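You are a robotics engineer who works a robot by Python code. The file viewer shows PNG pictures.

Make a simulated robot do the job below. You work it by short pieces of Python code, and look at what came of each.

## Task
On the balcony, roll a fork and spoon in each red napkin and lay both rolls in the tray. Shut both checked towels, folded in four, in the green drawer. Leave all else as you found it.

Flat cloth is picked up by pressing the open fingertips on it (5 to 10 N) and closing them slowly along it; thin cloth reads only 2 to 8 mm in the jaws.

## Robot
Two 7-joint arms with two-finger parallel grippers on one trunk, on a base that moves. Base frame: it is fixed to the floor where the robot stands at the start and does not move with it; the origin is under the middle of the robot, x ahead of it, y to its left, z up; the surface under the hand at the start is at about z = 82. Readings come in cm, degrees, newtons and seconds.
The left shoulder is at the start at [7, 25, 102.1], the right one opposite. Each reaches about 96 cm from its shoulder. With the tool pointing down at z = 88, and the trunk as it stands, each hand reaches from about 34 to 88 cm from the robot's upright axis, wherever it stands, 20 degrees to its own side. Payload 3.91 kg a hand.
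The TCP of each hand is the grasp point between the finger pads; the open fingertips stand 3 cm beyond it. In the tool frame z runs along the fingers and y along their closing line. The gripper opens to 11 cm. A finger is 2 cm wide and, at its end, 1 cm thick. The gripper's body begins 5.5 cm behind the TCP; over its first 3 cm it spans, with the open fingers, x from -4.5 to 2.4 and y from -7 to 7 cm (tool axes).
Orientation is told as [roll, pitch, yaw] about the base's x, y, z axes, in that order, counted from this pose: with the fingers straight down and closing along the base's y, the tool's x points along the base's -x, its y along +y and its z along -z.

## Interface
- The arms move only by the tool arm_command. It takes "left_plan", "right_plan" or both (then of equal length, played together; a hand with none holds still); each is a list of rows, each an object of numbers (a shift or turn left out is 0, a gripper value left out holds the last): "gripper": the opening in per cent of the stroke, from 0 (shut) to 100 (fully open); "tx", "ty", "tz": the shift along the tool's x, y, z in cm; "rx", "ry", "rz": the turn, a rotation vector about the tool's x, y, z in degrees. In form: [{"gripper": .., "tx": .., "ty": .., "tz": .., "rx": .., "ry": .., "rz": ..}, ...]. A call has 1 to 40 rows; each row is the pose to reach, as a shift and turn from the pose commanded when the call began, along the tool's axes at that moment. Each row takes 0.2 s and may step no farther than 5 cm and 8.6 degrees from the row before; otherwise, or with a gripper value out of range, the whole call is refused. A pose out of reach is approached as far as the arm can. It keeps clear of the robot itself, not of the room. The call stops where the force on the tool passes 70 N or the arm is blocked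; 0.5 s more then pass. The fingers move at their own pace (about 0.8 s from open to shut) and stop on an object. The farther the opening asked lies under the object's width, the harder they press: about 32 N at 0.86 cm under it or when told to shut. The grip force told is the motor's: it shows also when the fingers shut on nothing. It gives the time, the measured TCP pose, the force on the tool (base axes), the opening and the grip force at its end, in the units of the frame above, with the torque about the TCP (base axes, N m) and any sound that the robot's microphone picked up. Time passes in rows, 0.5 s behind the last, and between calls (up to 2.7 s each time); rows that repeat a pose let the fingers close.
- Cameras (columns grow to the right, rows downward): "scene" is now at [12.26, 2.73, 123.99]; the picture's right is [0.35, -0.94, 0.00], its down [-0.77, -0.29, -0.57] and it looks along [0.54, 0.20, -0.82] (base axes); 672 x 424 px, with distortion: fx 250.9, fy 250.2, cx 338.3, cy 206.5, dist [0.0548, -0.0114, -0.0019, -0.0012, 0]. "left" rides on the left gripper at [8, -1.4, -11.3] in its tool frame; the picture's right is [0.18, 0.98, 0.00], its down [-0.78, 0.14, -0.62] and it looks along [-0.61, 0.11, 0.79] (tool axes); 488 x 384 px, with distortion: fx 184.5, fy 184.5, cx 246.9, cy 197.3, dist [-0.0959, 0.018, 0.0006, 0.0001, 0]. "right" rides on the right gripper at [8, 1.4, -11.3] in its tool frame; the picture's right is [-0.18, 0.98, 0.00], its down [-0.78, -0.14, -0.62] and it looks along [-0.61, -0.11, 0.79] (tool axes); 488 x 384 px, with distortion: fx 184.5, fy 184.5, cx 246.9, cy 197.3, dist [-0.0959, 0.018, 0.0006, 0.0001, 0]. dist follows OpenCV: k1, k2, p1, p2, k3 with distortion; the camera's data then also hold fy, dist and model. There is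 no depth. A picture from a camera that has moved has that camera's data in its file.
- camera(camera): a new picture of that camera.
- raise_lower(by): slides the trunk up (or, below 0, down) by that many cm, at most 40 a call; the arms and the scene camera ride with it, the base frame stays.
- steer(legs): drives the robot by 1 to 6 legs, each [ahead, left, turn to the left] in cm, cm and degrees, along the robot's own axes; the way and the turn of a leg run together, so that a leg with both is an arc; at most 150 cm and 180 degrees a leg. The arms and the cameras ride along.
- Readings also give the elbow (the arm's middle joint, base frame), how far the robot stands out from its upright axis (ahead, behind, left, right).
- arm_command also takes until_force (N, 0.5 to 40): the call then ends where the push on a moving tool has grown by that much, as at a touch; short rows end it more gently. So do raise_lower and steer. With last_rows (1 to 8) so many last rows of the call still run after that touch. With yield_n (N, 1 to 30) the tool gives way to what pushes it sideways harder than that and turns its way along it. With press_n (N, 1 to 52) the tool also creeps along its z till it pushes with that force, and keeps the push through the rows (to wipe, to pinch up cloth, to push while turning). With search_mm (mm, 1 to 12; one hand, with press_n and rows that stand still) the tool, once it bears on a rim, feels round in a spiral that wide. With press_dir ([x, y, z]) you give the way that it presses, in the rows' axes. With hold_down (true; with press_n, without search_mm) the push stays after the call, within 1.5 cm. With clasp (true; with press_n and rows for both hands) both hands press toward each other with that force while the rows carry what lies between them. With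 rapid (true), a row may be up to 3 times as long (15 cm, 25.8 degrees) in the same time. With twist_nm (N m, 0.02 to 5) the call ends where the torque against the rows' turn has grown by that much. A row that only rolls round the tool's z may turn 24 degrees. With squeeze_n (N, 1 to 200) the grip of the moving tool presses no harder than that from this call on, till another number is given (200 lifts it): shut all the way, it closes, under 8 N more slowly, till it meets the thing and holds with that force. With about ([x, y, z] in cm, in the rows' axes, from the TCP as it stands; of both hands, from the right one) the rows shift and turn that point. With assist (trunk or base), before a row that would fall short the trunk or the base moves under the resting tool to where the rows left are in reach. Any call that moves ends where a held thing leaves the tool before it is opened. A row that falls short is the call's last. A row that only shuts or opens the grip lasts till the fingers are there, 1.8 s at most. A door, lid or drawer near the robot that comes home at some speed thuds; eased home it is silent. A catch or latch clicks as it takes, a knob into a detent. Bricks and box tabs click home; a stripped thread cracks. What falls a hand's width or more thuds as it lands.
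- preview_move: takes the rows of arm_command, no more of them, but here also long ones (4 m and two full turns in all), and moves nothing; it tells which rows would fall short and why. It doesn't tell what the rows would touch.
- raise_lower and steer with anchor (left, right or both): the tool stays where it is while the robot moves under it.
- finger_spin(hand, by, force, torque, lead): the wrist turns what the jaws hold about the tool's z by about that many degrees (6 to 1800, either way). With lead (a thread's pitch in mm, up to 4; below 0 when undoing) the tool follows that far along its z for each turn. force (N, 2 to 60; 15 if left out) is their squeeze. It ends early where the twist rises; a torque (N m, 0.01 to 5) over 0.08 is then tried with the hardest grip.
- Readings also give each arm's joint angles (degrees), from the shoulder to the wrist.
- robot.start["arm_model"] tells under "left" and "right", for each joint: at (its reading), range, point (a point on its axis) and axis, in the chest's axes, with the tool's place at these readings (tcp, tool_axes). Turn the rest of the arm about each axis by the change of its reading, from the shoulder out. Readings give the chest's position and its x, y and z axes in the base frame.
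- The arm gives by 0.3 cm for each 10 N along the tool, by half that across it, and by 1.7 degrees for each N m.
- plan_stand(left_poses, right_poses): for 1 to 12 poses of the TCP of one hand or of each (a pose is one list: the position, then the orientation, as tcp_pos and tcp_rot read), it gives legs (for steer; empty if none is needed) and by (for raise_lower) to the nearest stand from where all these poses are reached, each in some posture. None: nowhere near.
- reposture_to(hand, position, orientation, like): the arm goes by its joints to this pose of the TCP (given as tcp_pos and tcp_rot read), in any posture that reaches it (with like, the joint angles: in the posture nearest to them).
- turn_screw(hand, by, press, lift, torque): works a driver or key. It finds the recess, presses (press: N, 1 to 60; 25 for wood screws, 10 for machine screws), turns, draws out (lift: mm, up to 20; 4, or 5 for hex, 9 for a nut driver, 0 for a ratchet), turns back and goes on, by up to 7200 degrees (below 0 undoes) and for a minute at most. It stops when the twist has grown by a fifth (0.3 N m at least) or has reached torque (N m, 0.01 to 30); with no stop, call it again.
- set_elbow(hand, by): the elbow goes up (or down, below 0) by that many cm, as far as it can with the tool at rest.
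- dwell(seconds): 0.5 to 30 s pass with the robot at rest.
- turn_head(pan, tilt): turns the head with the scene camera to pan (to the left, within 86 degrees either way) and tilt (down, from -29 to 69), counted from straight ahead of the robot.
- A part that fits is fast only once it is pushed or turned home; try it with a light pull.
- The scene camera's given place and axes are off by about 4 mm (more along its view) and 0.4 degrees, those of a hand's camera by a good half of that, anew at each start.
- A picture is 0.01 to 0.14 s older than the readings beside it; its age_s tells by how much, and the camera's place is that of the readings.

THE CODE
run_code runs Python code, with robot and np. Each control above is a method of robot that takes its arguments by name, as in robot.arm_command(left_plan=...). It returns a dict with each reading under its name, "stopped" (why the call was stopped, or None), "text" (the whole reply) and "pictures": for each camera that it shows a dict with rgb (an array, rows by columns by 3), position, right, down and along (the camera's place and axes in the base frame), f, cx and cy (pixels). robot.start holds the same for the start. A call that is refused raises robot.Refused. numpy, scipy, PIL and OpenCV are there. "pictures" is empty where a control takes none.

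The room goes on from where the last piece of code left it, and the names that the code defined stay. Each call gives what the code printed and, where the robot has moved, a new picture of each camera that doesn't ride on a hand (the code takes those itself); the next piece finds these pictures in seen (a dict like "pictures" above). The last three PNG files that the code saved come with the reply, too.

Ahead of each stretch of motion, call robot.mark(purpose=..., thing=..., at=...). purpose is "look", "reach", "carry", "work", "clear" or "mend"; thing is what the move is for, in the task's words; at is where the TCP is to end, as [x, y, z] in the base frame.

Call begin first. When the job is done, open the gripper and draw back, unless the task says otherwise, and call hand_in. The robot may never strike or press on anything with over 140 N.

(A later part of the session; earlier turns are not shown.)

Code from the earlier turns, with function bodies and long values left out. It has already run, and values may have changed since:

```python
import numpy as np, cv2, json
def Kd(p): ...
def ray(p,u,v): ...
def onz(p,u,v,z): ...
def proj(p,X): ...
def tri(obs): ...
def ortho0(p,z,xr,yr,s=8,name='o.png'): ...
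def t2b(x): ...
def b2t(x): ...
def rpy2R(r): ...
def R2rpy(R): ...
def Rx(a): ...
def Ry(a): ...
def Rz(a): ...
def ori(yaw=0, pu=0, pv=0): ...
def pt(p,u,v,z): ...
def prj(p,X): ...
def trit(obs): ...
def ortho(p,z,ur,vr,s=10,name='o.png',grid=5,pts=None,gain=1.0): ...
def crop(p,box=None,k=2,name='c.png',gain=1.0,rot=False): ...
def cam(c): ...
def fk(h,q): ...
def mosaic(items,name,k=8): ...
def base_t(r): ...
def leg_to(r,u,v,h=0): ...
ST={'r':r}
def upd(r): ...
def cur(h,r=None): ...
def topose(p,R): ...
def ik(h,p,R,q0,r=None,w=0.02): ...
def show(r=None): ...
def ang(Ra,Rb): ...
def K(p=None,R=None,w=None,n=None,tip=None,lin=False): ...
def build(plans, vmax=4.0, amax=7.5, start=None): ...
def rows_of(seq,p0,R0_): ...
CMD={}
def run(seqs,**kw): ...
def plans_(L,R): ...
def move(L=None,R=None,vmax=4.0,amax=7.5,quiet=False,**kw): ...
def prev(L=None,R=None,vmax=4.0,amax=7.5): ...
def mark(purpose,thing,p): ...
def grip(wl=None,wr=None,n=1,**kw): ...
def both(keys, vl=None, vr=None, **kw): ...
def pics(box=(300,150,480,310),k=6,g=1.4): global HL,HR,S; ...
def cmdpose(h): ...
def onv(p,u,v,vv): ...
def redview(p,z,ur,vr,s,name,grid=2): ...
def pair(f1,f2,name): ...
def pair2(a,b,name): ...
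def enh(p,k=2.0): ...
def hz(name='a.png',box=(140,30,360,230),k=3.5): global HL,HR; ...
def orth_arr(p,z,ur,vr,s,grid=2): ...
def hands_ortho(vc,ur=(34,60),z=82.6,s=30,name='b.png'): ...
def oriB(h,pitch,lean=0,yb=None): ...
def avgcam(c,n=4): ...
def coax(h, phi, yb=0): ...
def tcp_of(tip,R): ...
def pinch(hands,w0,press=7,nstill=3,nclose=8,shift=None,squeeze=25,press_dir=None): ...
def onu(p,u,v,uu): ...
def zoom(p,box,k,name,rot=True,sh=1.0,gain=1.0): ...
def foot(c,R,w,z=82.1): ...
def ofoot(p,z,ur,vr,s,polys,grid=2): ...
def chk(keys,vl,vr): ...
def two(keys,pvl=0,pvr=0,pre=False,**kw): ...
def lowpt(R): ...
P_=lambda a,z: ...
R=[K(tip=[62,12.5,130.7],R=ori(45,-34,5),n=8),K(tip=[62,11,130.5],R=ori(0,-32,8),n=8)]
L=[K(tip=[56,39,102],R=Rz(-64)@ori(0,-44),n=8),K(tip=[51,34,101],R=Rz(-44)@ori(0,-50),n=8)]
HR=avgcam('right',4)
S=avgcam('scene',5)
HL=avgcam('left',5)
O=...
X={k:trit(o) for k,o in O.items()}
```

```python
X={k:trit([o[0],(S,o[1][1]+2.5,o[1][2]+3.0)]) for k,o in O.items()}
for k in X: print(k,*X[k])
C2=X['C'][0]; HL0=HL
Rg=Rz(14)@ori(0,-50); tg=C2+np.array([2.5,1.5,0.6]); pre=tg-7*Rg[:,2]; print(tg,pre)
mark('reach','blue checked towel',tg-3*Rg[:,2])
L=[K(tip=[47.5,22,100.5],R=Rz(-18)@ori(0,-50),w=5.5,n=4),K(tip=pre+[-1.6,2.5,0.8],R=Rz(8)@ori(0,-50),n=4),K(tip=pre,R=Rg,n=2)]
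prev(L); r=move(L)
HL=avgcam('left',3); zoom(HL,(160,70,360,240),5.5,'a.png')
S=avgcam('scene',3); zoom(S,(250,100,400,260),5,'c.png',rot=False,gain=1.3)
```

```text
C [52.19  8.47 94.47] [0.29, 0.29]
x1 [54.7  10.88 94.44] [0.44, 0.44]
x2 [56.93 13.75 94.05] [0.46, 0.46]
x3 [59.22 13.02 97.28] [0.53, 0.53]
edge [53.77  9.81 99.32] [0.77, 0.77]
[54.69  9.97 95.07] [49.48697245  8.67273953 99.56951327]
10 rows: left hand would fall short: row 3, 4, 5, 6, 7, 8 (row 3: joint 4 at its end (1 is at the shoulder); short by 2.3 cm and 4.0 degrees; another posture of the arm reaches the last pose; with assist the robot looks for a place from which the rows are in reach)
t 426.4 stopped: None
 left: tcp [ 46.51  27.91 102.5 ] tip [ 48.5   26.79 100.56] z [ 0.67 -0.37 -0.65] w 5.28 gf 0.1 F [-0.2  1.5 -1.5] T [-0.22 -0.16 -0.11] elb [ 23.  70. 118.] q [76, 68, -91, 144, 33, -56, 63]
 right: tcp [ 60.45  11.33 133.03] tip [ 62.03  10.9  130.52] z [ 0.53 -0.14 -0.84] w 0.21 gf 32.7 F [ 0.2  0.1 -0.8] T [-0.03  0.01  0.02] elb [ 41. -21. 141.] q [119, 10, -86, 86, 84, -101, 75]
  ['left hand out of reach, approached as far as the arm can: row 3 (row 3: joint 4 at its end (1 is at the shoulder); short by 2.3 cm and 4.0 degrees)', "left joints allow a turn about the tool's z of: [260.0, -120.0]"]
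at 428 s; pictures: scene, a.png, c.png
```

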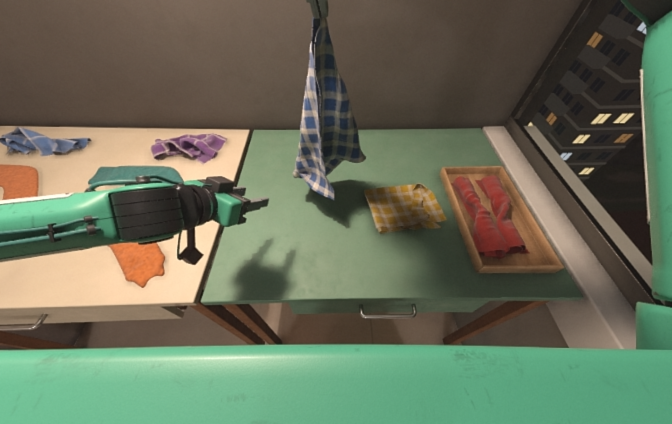

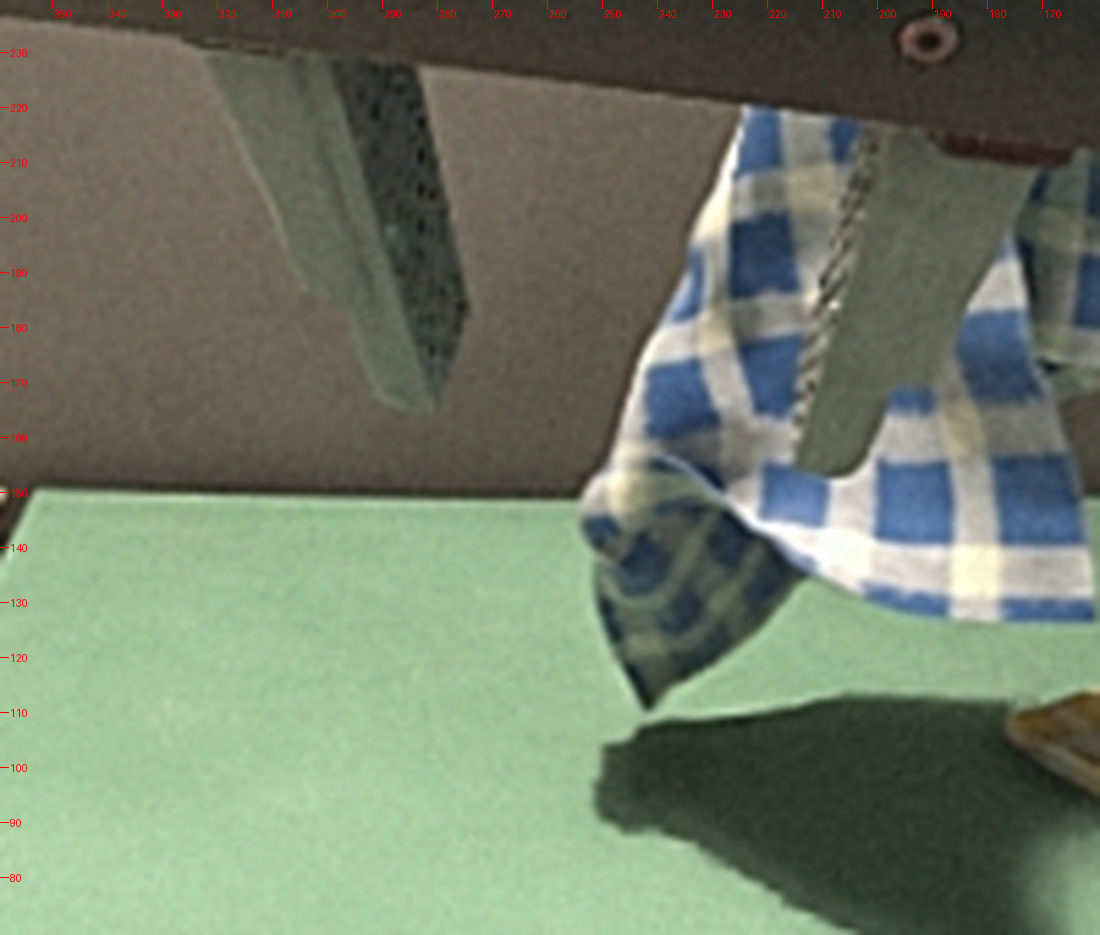

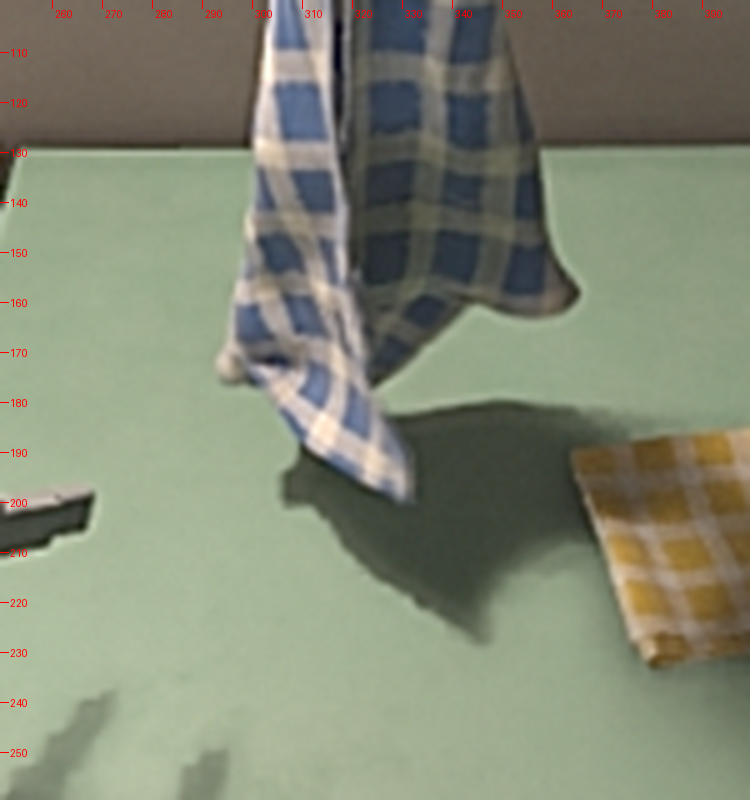

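```python
def okprev(L=None,R=None):
    pl=plans_(L,R); s=build(pl,4.0,7.5); n=len(next(iter(s.values()))); st=int(np.ceil(n/40))
    a={h+'_plan':rows_of(s[h][::-1][::st][::-1],*cur(h)) for h in s}
    t=robot.preview_move(**a)['text']; print(n,'rows:',t); return t.startswith('every row')
def go(L=None,R=None,**kw):
    if okprev(L,R): return move(L,R,**kw)
    raise RuntimeError('not in reach')
S=avgcam('scene',3); HL=avgcam('left',3)
mosaic([(S,(290,150,350,210)),(HL,(140,110,200,170))],'c.png',10)
L=[K(tip=[48.5,18,100.3],R=Rz(-20)@ori(0,-46),w=5.5,n=3),K(tip=[48,11.5,100],R=Rz(2)@ori(0,-48),n=3),K(tip=[49,9.3,99.6],R=Rz(12)@ori(0,-50),n=2)]
okprev(L)
```

```text
8 rows: every row is in reach
at 429 s; pictures: scene, c.png
```

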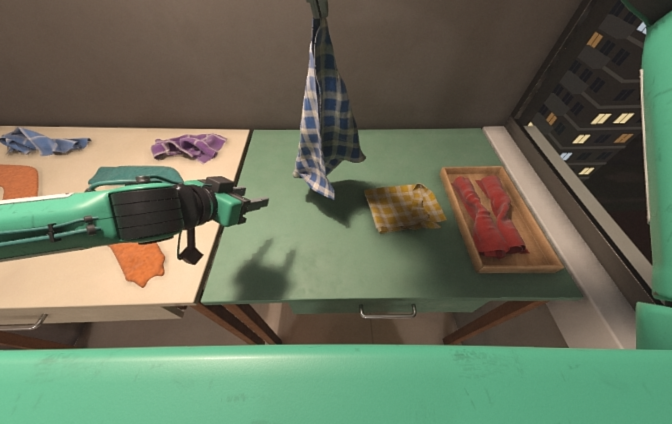

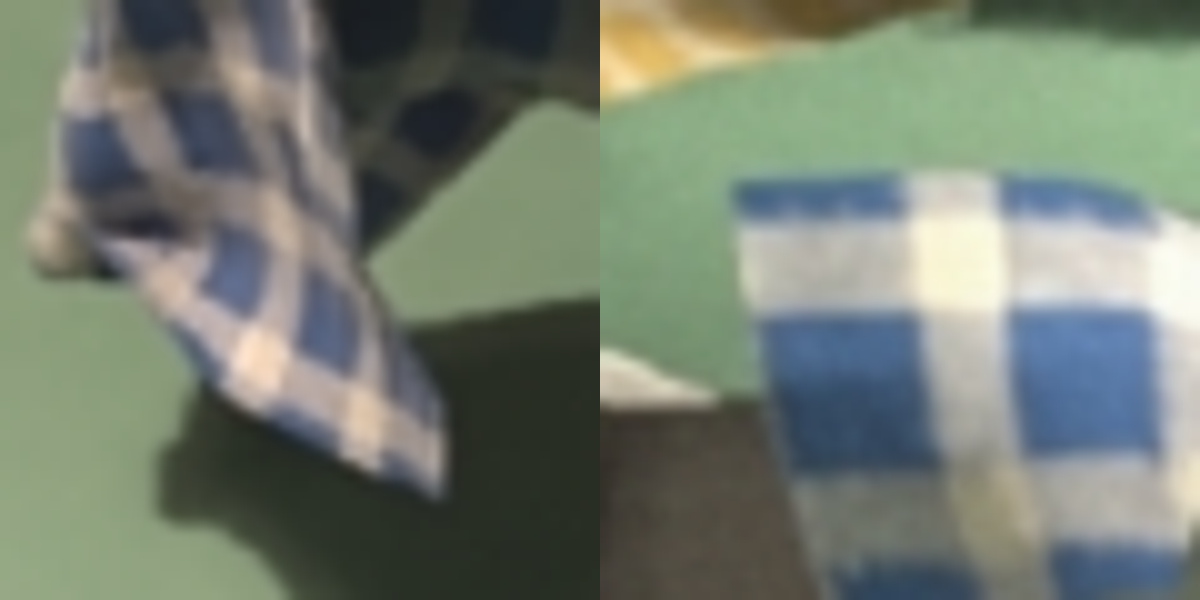

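```python
HL0=HL; print(*trit([(HL,153,127.7),(S,334+2.5,199.7+3)]))
r=move(L)
HL=avgcam('left',3); zoom(HL,(180,70,340,230),6,'a.png')
```

```text
[52.29  9.11 94.31] [0.4, 0.4]
t 430.6 stopped: None
 left: tcp [ 46.83   8.66 101.56] tip [49.07  9.15 99.64] z [ 0.75  0.16 -0.64] w 5.56 gf 0.1 F [ 1.   1.2 -1.3] T [-0.09 -0.08 -0.07] elb [ 46.  40. 116.] q [82, 12, -98, 126, 35, -116, 118]
 right: tcp [ 60.44  11.15 133.03] tip [ 62.02  10.74 130.52] z [ 0.53 -0.14 -0.84] w 0.21 gf 32.1 F [-0.2  0.1 -0.2] T [-0.02 -0.    0.03] elb [ 41. -21. 142.] q [119, 10, -86, 86, 84, -101, 75]
  ["left joints allow a turn about the tool's z of: [270.0, -50.0]"]
at 431 s; pictures: scene, a.png
```

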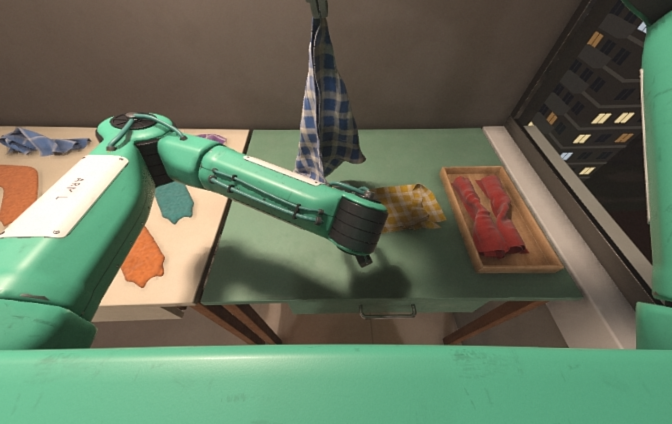

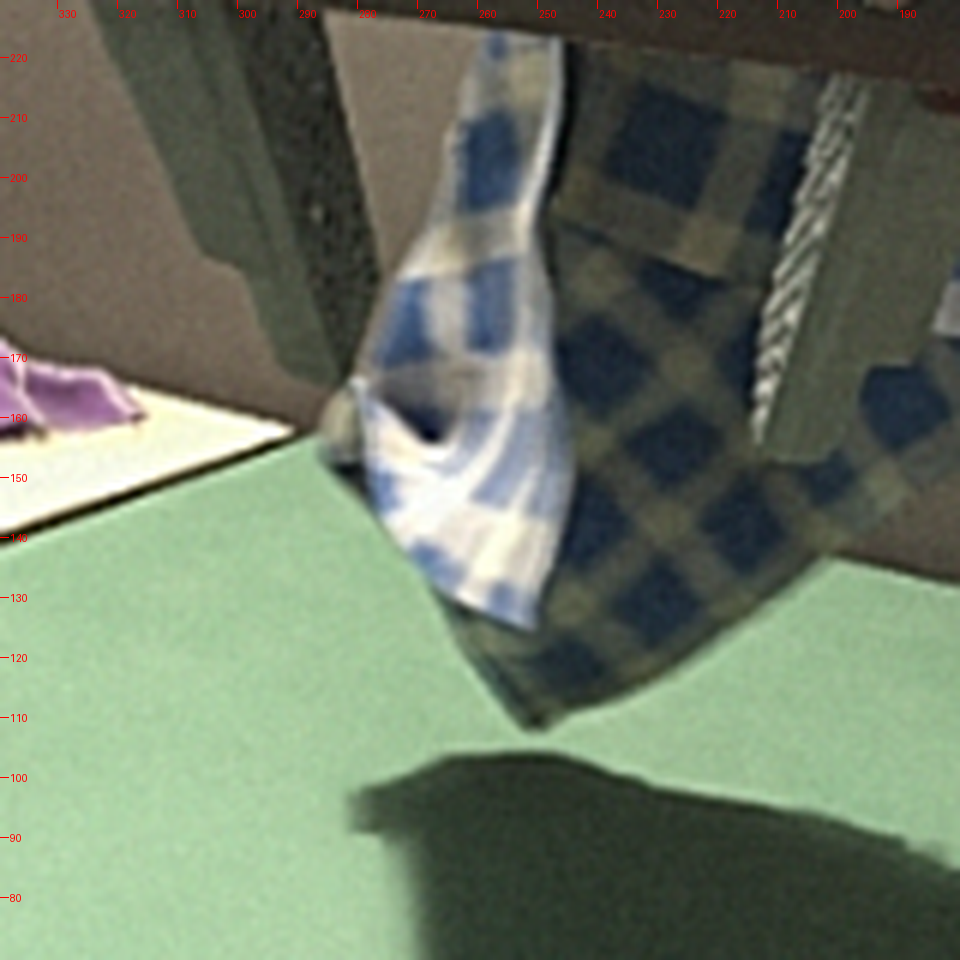

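```python
C2,e=trit([(HL0,153,127.7),(HL,250.5,124.8)]); print(C2,e,*trit([(HL0,175.5,135.5),(HL,256,138)]))
Rg=cur('left')[1]; Rg=Rz(12)@ori(0,-50)
tg=C2+np.array([2.5,1.35,0.55]); print(tg)
r=go([K(tip=tg-3.6*Rg[:,2]+[0,0.1,0],R=Rg,n=2),K(tip=tg,R=Rg,n=2),K(w=0,n=3),K(n=2)],squeeze_n=25)
HL=avgcam('left',3); zoom(HL,(180,90,340,240),6,'a.png')
```

```text
[51.51  9.64 94.36] [0.02, 0.02] [54.35 11.4  94.48] [0.02, 0.02]
[54.01 10.99 94.91]
9 rows: every row is in reach
t 435.7 stopped: None
 left: tcp [51.73 10.63 96.81] tip [53.97 11.09 94.88] z [ 0.75  0.16 -0.64] w 0.17 gf 31.8 F [ 0.8  1.2 -1.4] T [-0.08 -0.08 -0.08] elb [ 46.  42. 119.] q [86, 15, -108, 120, 34, -102, 120]
 right: tcp [ 60.44  11.24 133.03] tip [ 62.02  10.83 130.52] z [ 0.53 -0.14 -0.84] w 0.21 gf 31.6 F [ 0.   0.1 -0.6] T [-0.03  0.01  0.03] elb [ 41. -21. 141.] q [119, 10, -86, 86, 84, -101, 75]
  ["left joints allow a turn about the tool's z of: [210.0, -130.0]"]
at 436 s; pictures: scene, a.png
```

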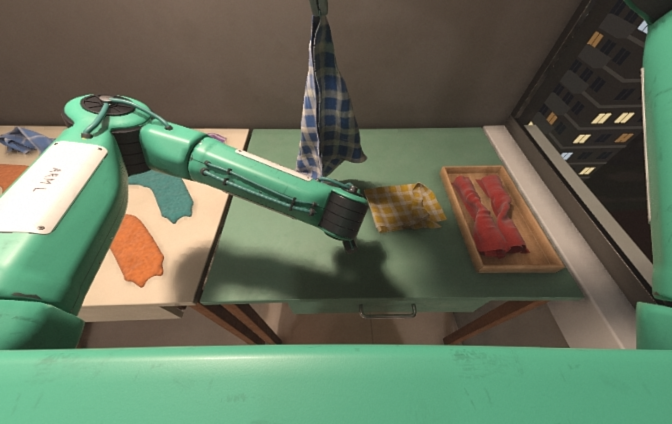

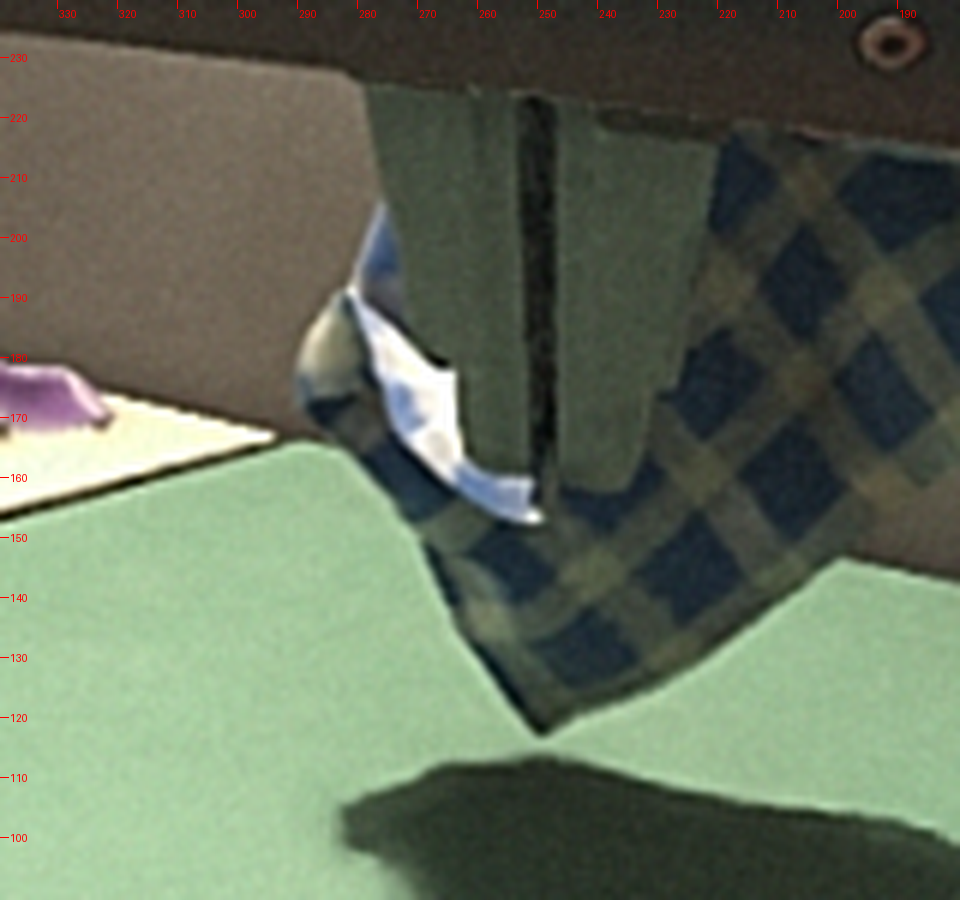

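```python
mark('work','blue checked towel',[54,20,118])
L=[K(tip=[52,20,97.5],R=Rz(-20)@ori(0,-42),n=5),K(tip=[52.5,31,105.5],R=ori(-58,-28,2),n=5),K(tip=[53,38.5,115],R=ori(-90,-22,-12),n=5)]
R=[K(tip=[61,9,129],R=ori(28,-30,0),n=5),K(tip=[57.5,5.5,123],R=ori(60,-26,-14),n=5),K(tip=[53,2.5,115],R=ori(90,-22,-26),n=5)]
r=go(L,R)
S=avgcam('scene',8); S=avgcam('scene',3); zoom(S,(140,60,420,280),4.5,'c.png',rot=False,gain=1.3)
hz('a.png',box=(60,0,440,300),k=2)
```

```text
16 rows: every row is in reach
t 440.4 stopped: None
 left: tcp [ 51.89  37.94 117.66] tip [ 53.    38.57 114.94] z [ 0.37  0.21 -0.91] w 0.17 gf 32.0 F [ 0.8  0.5 -0.9] T [-0.07  0.04  0.03] elb [ 25.  65. 140.] q [138, 53, -125, 124, 90, -81, -23]
 right: tcp [ 52.09   1.28 117.42] tip [ 53.1    2.62 114.93] z [ 0.33  0.44 -0.83] w 0.17 gf 32.0 F [ 0.1  0.2 -0.4] T [ 0.04  0.01 -0.05] elb [ 37. -42. 126.] q [97, 44, -79, 122, 87, -70, -15]
  ["left joints allow a turn about the tool's z of: [140.0, -190.0]", "right joints allow a turn about the tool's z of: [180.0, -150.0]"]
at 443 s; pictures: scene, c.png, a.png
```

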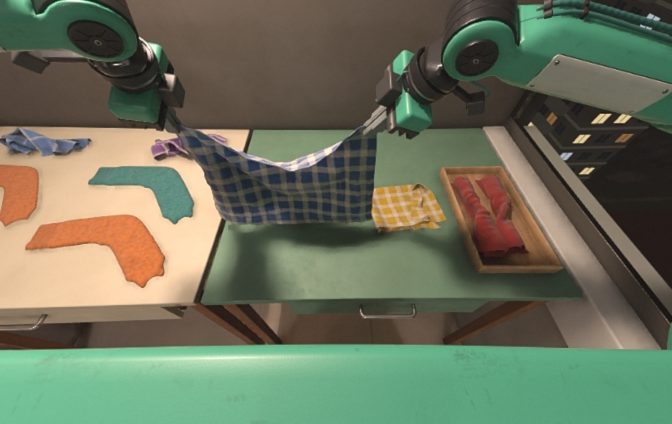

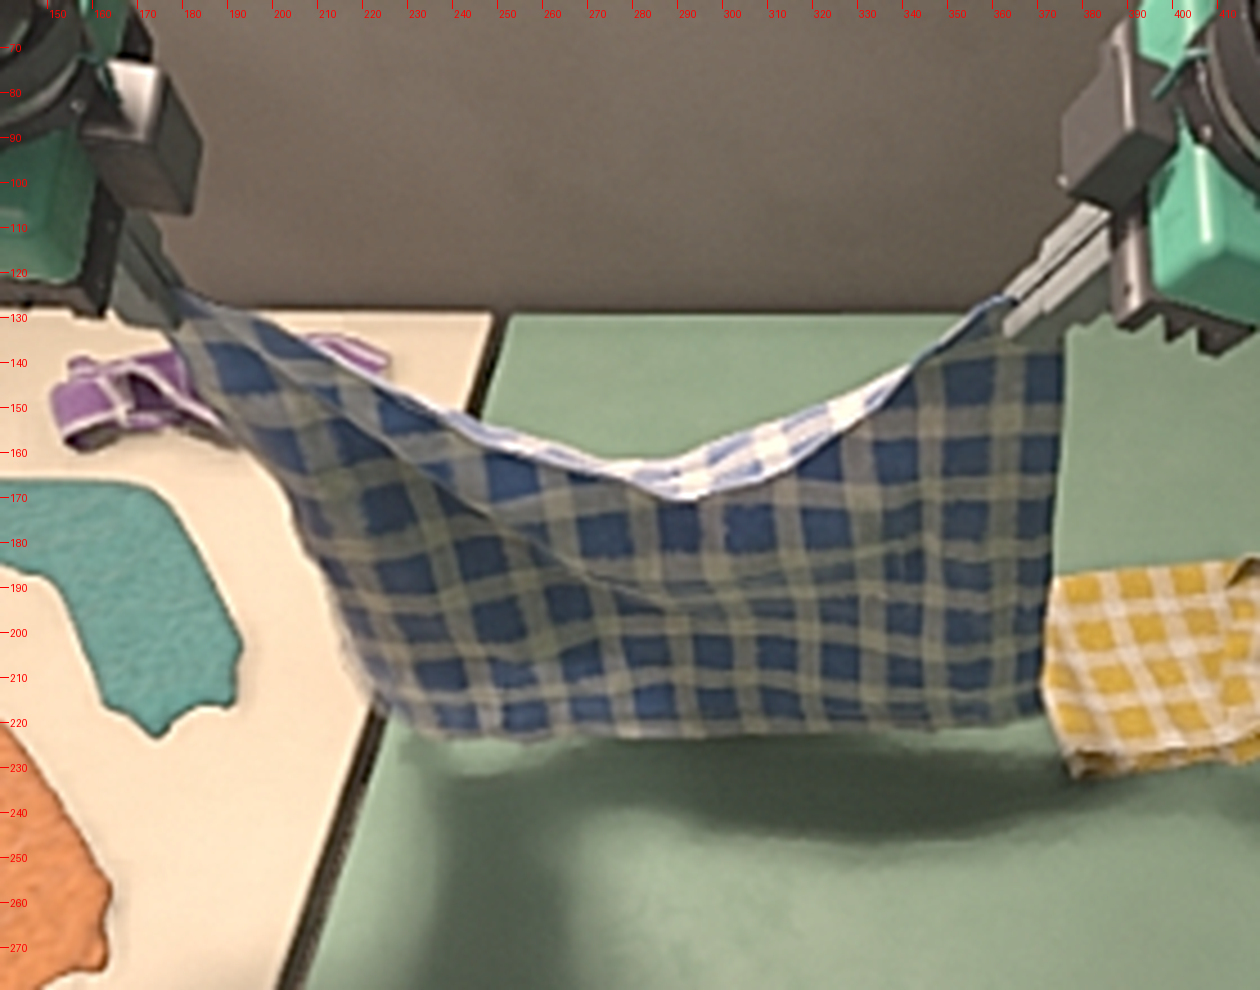

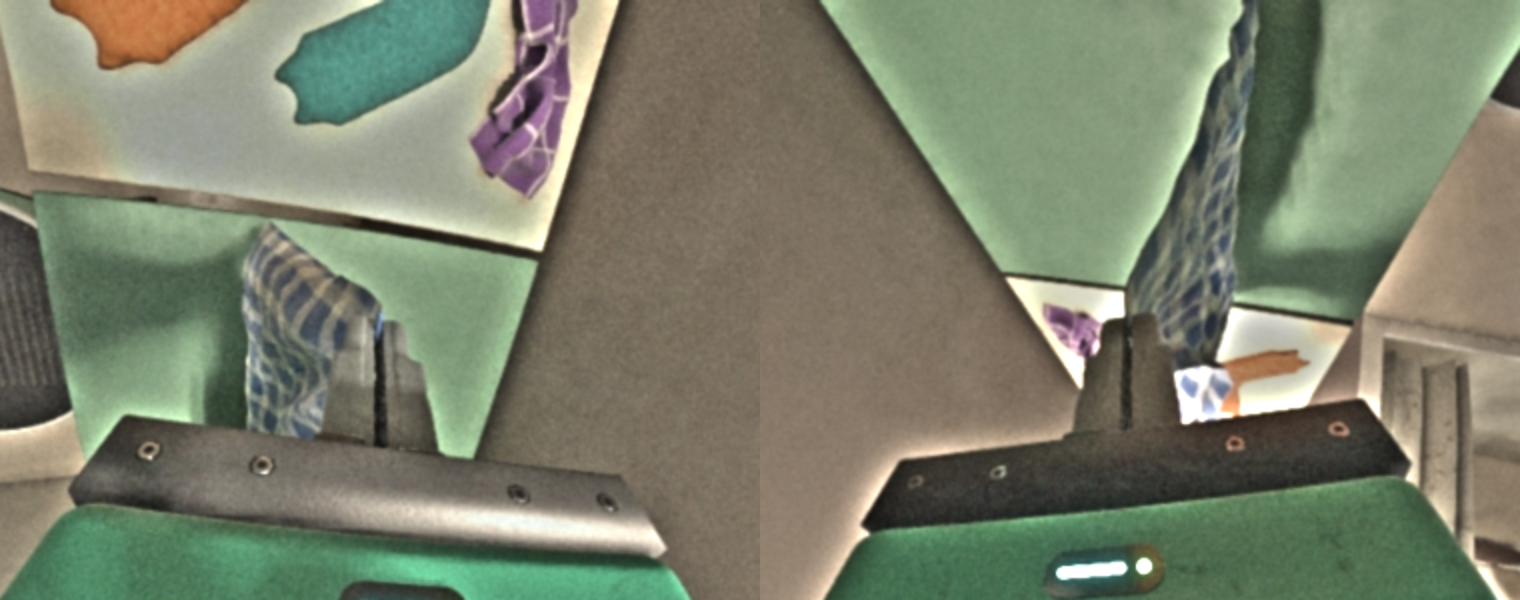

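```python
pts=np.array([onu(S,x+2.5,y+3,53) for x,y in((179,124),(200,131),(225,146),(250,156),(290,165),(320,155),(345,138),(361,125))]); print(pts,np.linalg.norm(np.diff(pts,axis=0),axis=1).sum())
r=move([K(tip=[53,39.5,115],R=ori(-90,-22,-12),n=5,lin=True)],[K(tip=[53,-1.8,115],R=ori(90,-22,-30),n=5,lin=True)],until_force=1.5)
S=avgcam('scene',4); S=avgcam('scene',3); zoom(S,(140,60,420,280),4.5,'c.png',rot=False,gain=1.3)
```

```text
[[ 53.   37.2 116.3]
 [ 53.   34.1 114.8]
 [ 53.   30.8 111.3]
 [ 53.   26.6 108.8]
 [ 53.   18.6 106.3]
 [ 53.   12.  109.1]
 [ 53.    6.9 113.4]
 [ 53.    4.  116.3]] 39.464938225445984
t 445.8 stopped: stopped in row 5 (left hand): the force on the tool changed by as much as was asked; the commanded pose now lies on the row's line, as far along as the tool got
 left: tcp [ 51.92  38.84 117.73] tip [ 53.03  39.46 115.01] z [ 0.37  0.21 -0.91] w 0.17 gf 32.1 F [ 0.8 -0.7 -0.7] T [-0.09  0.04  0.03] elb [ 24.  65. 140.] q [138, 55, -125, 124, 90, -82, -25]
 right: tcp [ 51.89  -3.24 117.45] tip [ 52.87  -1.75 115.04] z [ 0.33  0.5  -0.8 ] w 0.17 gf 31.9 F [-0.1  1.2 -0.2] T [ 0.07 -0.01 -0.03] elb [ 33. -47. 125.] q [94, 52, -77, 123, 91, -67, -22]
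  ["left joints allow a turn about the tool's z of: [140.0, -190.0]", "right joints allow a turn about the tool's z of: [190.0, -150.0]", "stopped in row 5 (left hand): the force on the tool changed by as much as was asked; the commanded pose now lies on the row's line, as far along as the tool got"]
at 446 s; pictures: scene, c.png
```

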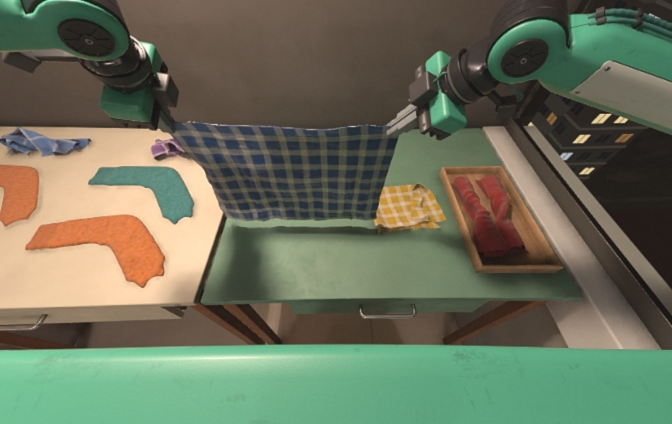

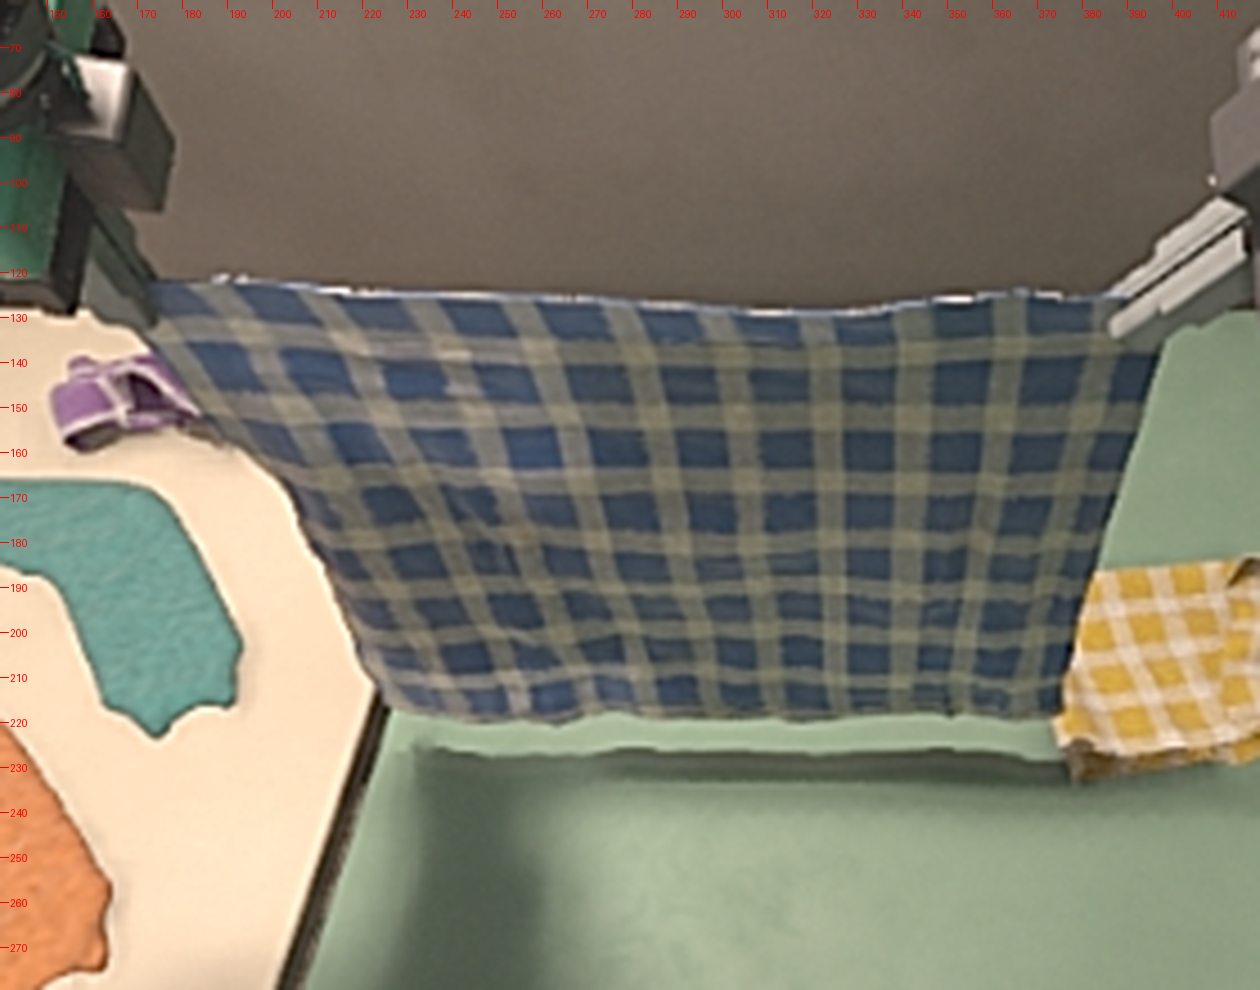

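```python
mark('carry','blue checked towel',[32,19,118])
print(onu(S,300+2.5,219.5+3,53),onu(S,374+2.5,219+3,53),onu(S,223+2.5,216+3,54))
r=upd(robot.steer(legs=[leg_to(ST['r'],-21,9.5,0)])); CMD.clear(); show(); print(base_t(r))
S=avgcam('scene',6); S=avgcam('scene',2); zoom(S,(120,60,480,330),3.5,'c.png',rot=False,gain=1.3)
hz('a.png',box=(0,0,488,300),k=1.6)
```

```text
[53.  18.9 85.1] [53.  -2.2 85.2] [54.  40.5 85.5]
t 448.1 stopped: None
 left: tcp [ 30.87  39.58 117.69] tip [ 31.98  40.2  114.97] z [ 0.37  0.21 -0.91] w 0.17 gf 32.0 F [ 0.7 -1.1 -1.1] T [-0.06  0.01  0.04] elb [  3.  66. 140.] q [138, 55, -125, 124, 90, -82, -25]
 right: tcp [ 30.9   -2.53 117.44] tip [ 31.88  -1.04 115.03] z [ 0.33  0.5  -0.8 ] w 0.17 gf 32.1 F [-0.2  1.4 -0.5] T [ 0.09 -0.04 -0.04] elb [ 12. -46. 125.] q [94, 52, -77, 123, 91, -67, -23]
(np.float64(-21.51821055734997), np.float64(9.596281280243527), 0.0)
at 451 s; pictures: scene, c.png, a.png
```

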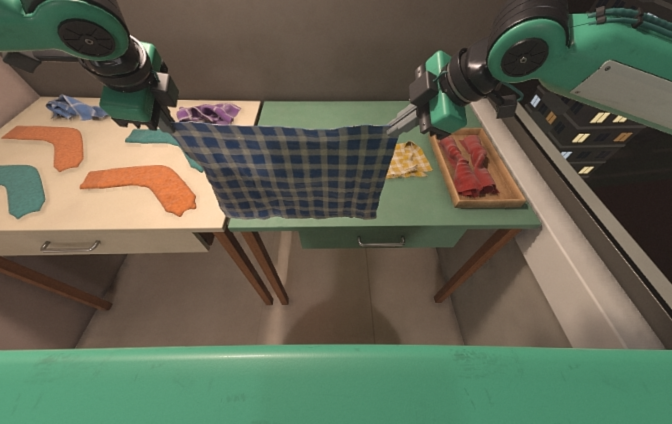

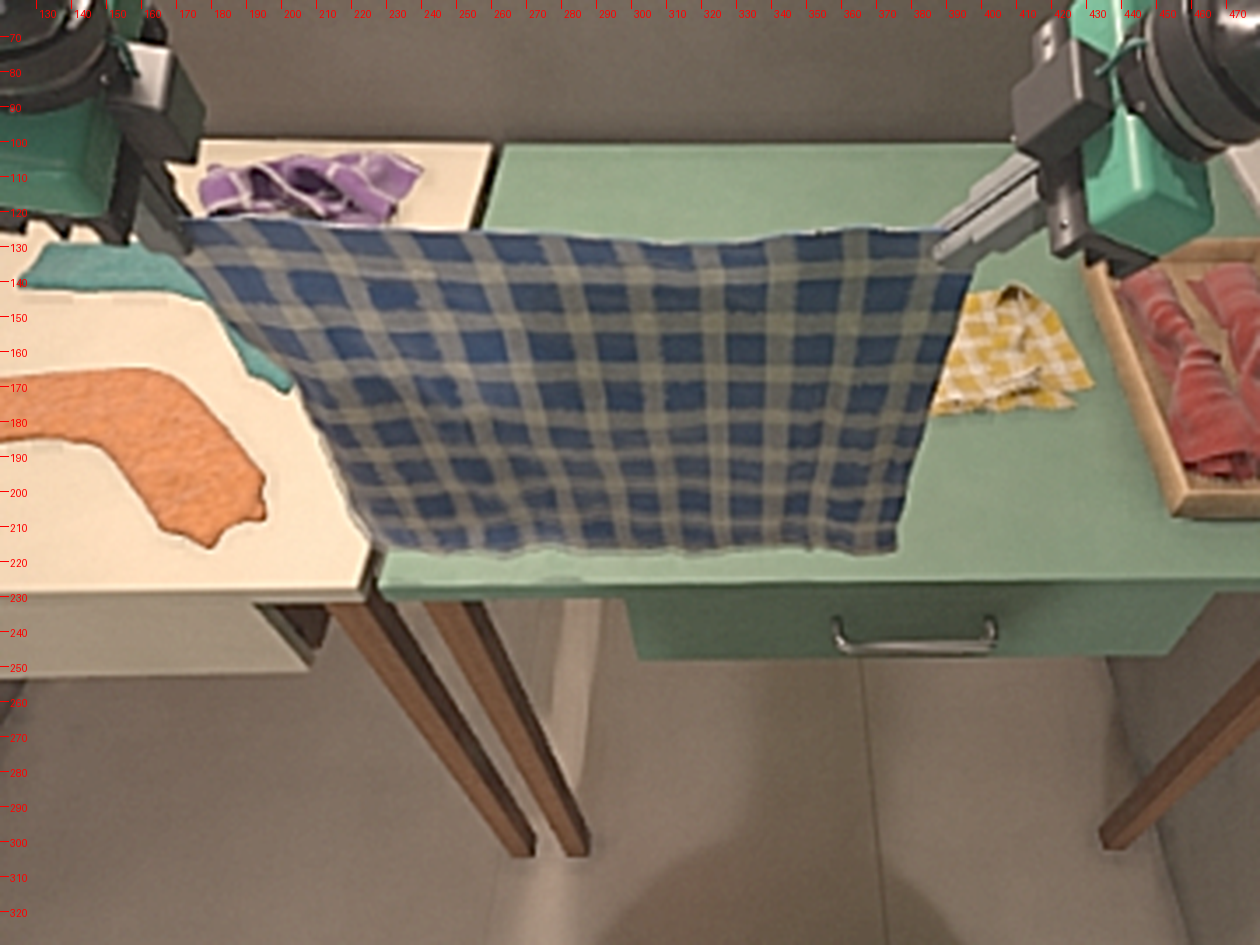

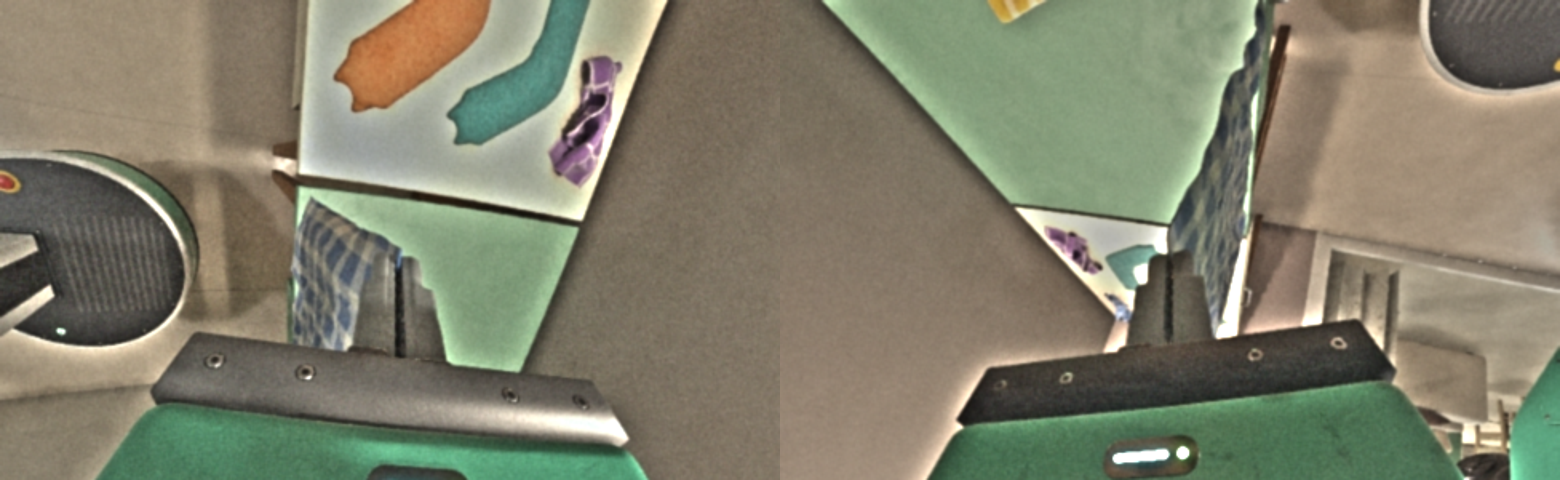

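```python
VL,VR=39.3,-1.6
mark('work','blue checked towel',[57,19,96])
keys=[(34.2,112.6,-21,None,2),(38.5,108.5,-18,None,3),(44.5,103.3,-15,None,3),(51.5,97.8,-12,None,3),(58,93.5,-12,None,4)]
two(keys,pvl=-12,pvr=-30,pre=True)
```

```text
15 rows: every row is in reach
at 452 s; pictures: scene
```

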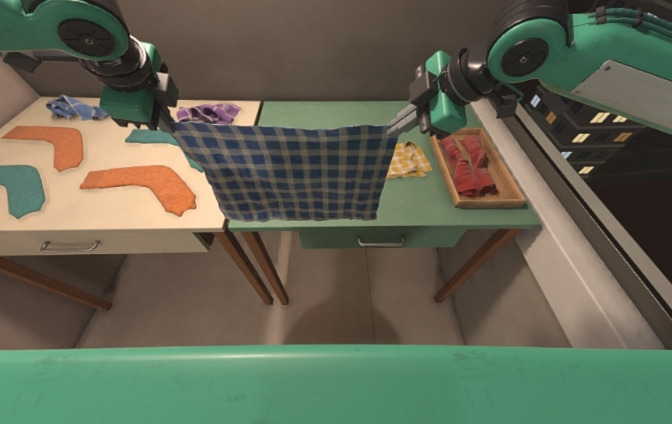

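```python
r=two(keys,pvl=-12,pvr=-30)
S=avgcam('scene',6); ortho(enh(S,1.2),82.1,(28,62),(-12,48),22,'c.png',grid=2)
HL=avgcam('left',3); HR=avgcam('right',3)
pair2(orth_arr(enh(HL,1.2),82.1,(28,60),(22,48),24),orth_arr(enh(HR,1.2),82.1,(28,60),(-10,16),24),'b.png')
```

```text
t 456.2 stopped: None
 left: tcp [57.28 38.64 96.49] tip [57.9  39.28 93.62] z [ 0.21  0.21 -0.96] w 0.17 gf 31.8 F [ 0.4  0.1 -0.5] T [-0.01 -0.01  0.03] elb [ 22.  51. 127.] q [99, 27, -121, 64, 92, -67, -51]
 right: tcp [57.44 -3.14 96.09] tip [57.98 -1.63 93.55] z [ 0.18  0.5  -0.85] w 0.17 gf 31.9 F [-0.1  0.1 -0.4] T [ 0.04 -0.05 -0.03] elb [ 22. -31. 115.] q [78, 26, -81, 60, 100, -62, -66]
  ["left joints allow a turn about the tool's z of: [120.0, -220.0]", "right joints allow a turn about the tool's z of: [240.0, -100.0]"]
at 457 s; pictures: scene, c.png, b.png
```

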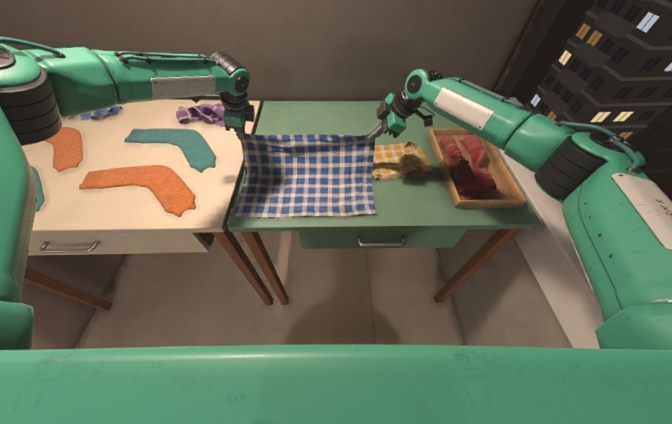

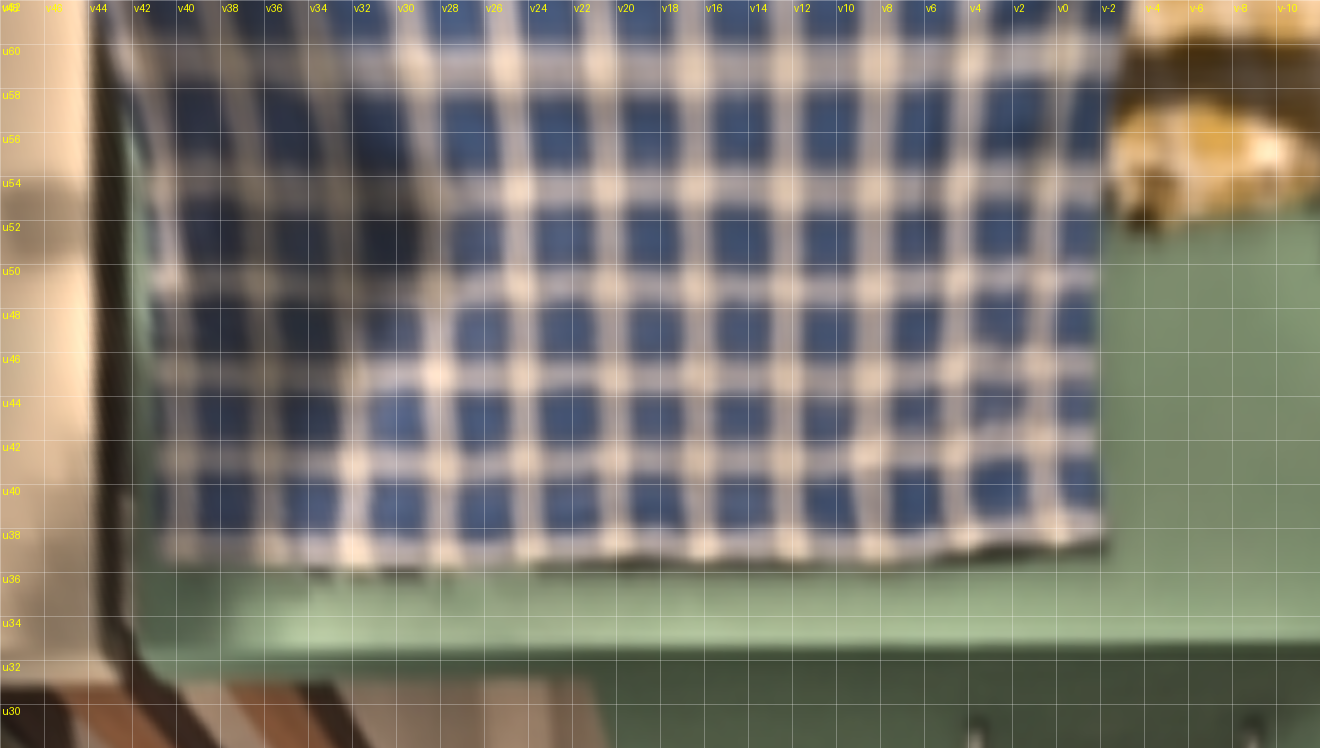

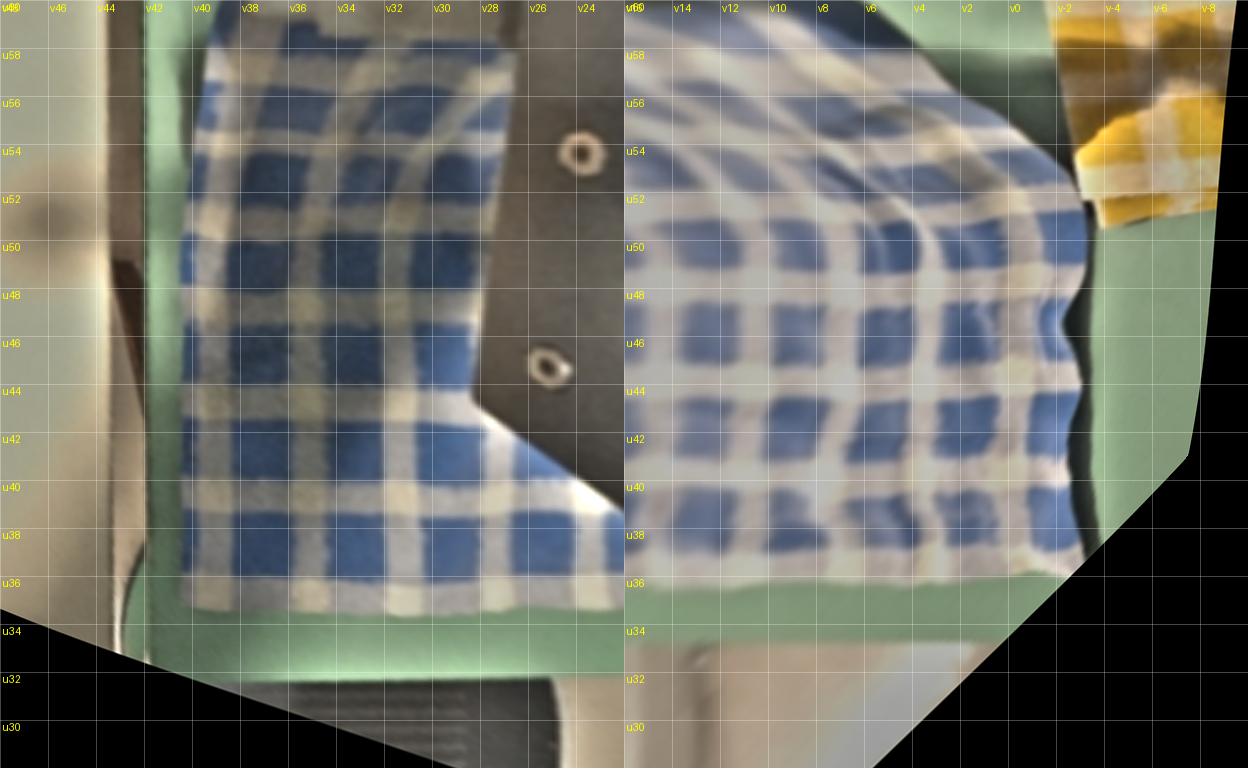

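```python
mark('work','blue checked towel',[35,19,86])
VL,VR=39.4,-1.6
keys=[((52.5,52.8),96.3,-20,None,3),((45.5,46),94.8,-30,None,3),((39.8,40.4),89.3,-42,None,3),((36.6,37.3),83.8,-52,None,3)]
two(keys,pvl=-12,pvr=-30,pre=True)
f=lambda x:x if isinstance(x,(tuple,list)) else (x,x)
L=[K(tip=[u[0],VL,z],R=ori(-90,p,-12),n=n) for u,z,p,w,n in keys]; R=[K(tip=[u[1],VR,z],R=ori(90,p,-30),n=n) for u,z,p,w,n in keys]
r=go(L,R)
S=avgcam('scene',4); ortho(enh(S,1.2),82.6,(28,56),(-12,48),22,'c.png',grid=2)
hz('a.png',box=(60,0,440,300),k=2)
```

```text
12 rows: every row is in reach
12 rows: every row is in reach
t 459.6 stopped: None
 left: tcp [34.24 38.71 85.63] tip [36.54 39.32 83.81] z [ 0.77  0.21 -0.61] w 0.17 gf 32.2 F [ 1.   0.9 -1.6] T [-0.07 -0.06 -0.07] elb [ 11.  65. 117.] q [82, 52, -125, 120, 6, -74, 19]
 right: tcp [35.25 -3.07 85.36] tip [37.29 -1.58 83.74] z [ 0.68  0.5  -0.54] w 0.17 gf 32.0 F [-0.1  0.1 -0.2] T [0.05 0.01 0.02] elb [  5. -45. 103.] q [46, 50, -80, 114, 9, -35, -12]
  ["left joints allow a turn about the tool's z of: [200.0, -260.0]", "right joints allow a turn about the tool's z of: [260.0, -230.0]"]
at 460 s; pictures: scene, c.png, a.png
```

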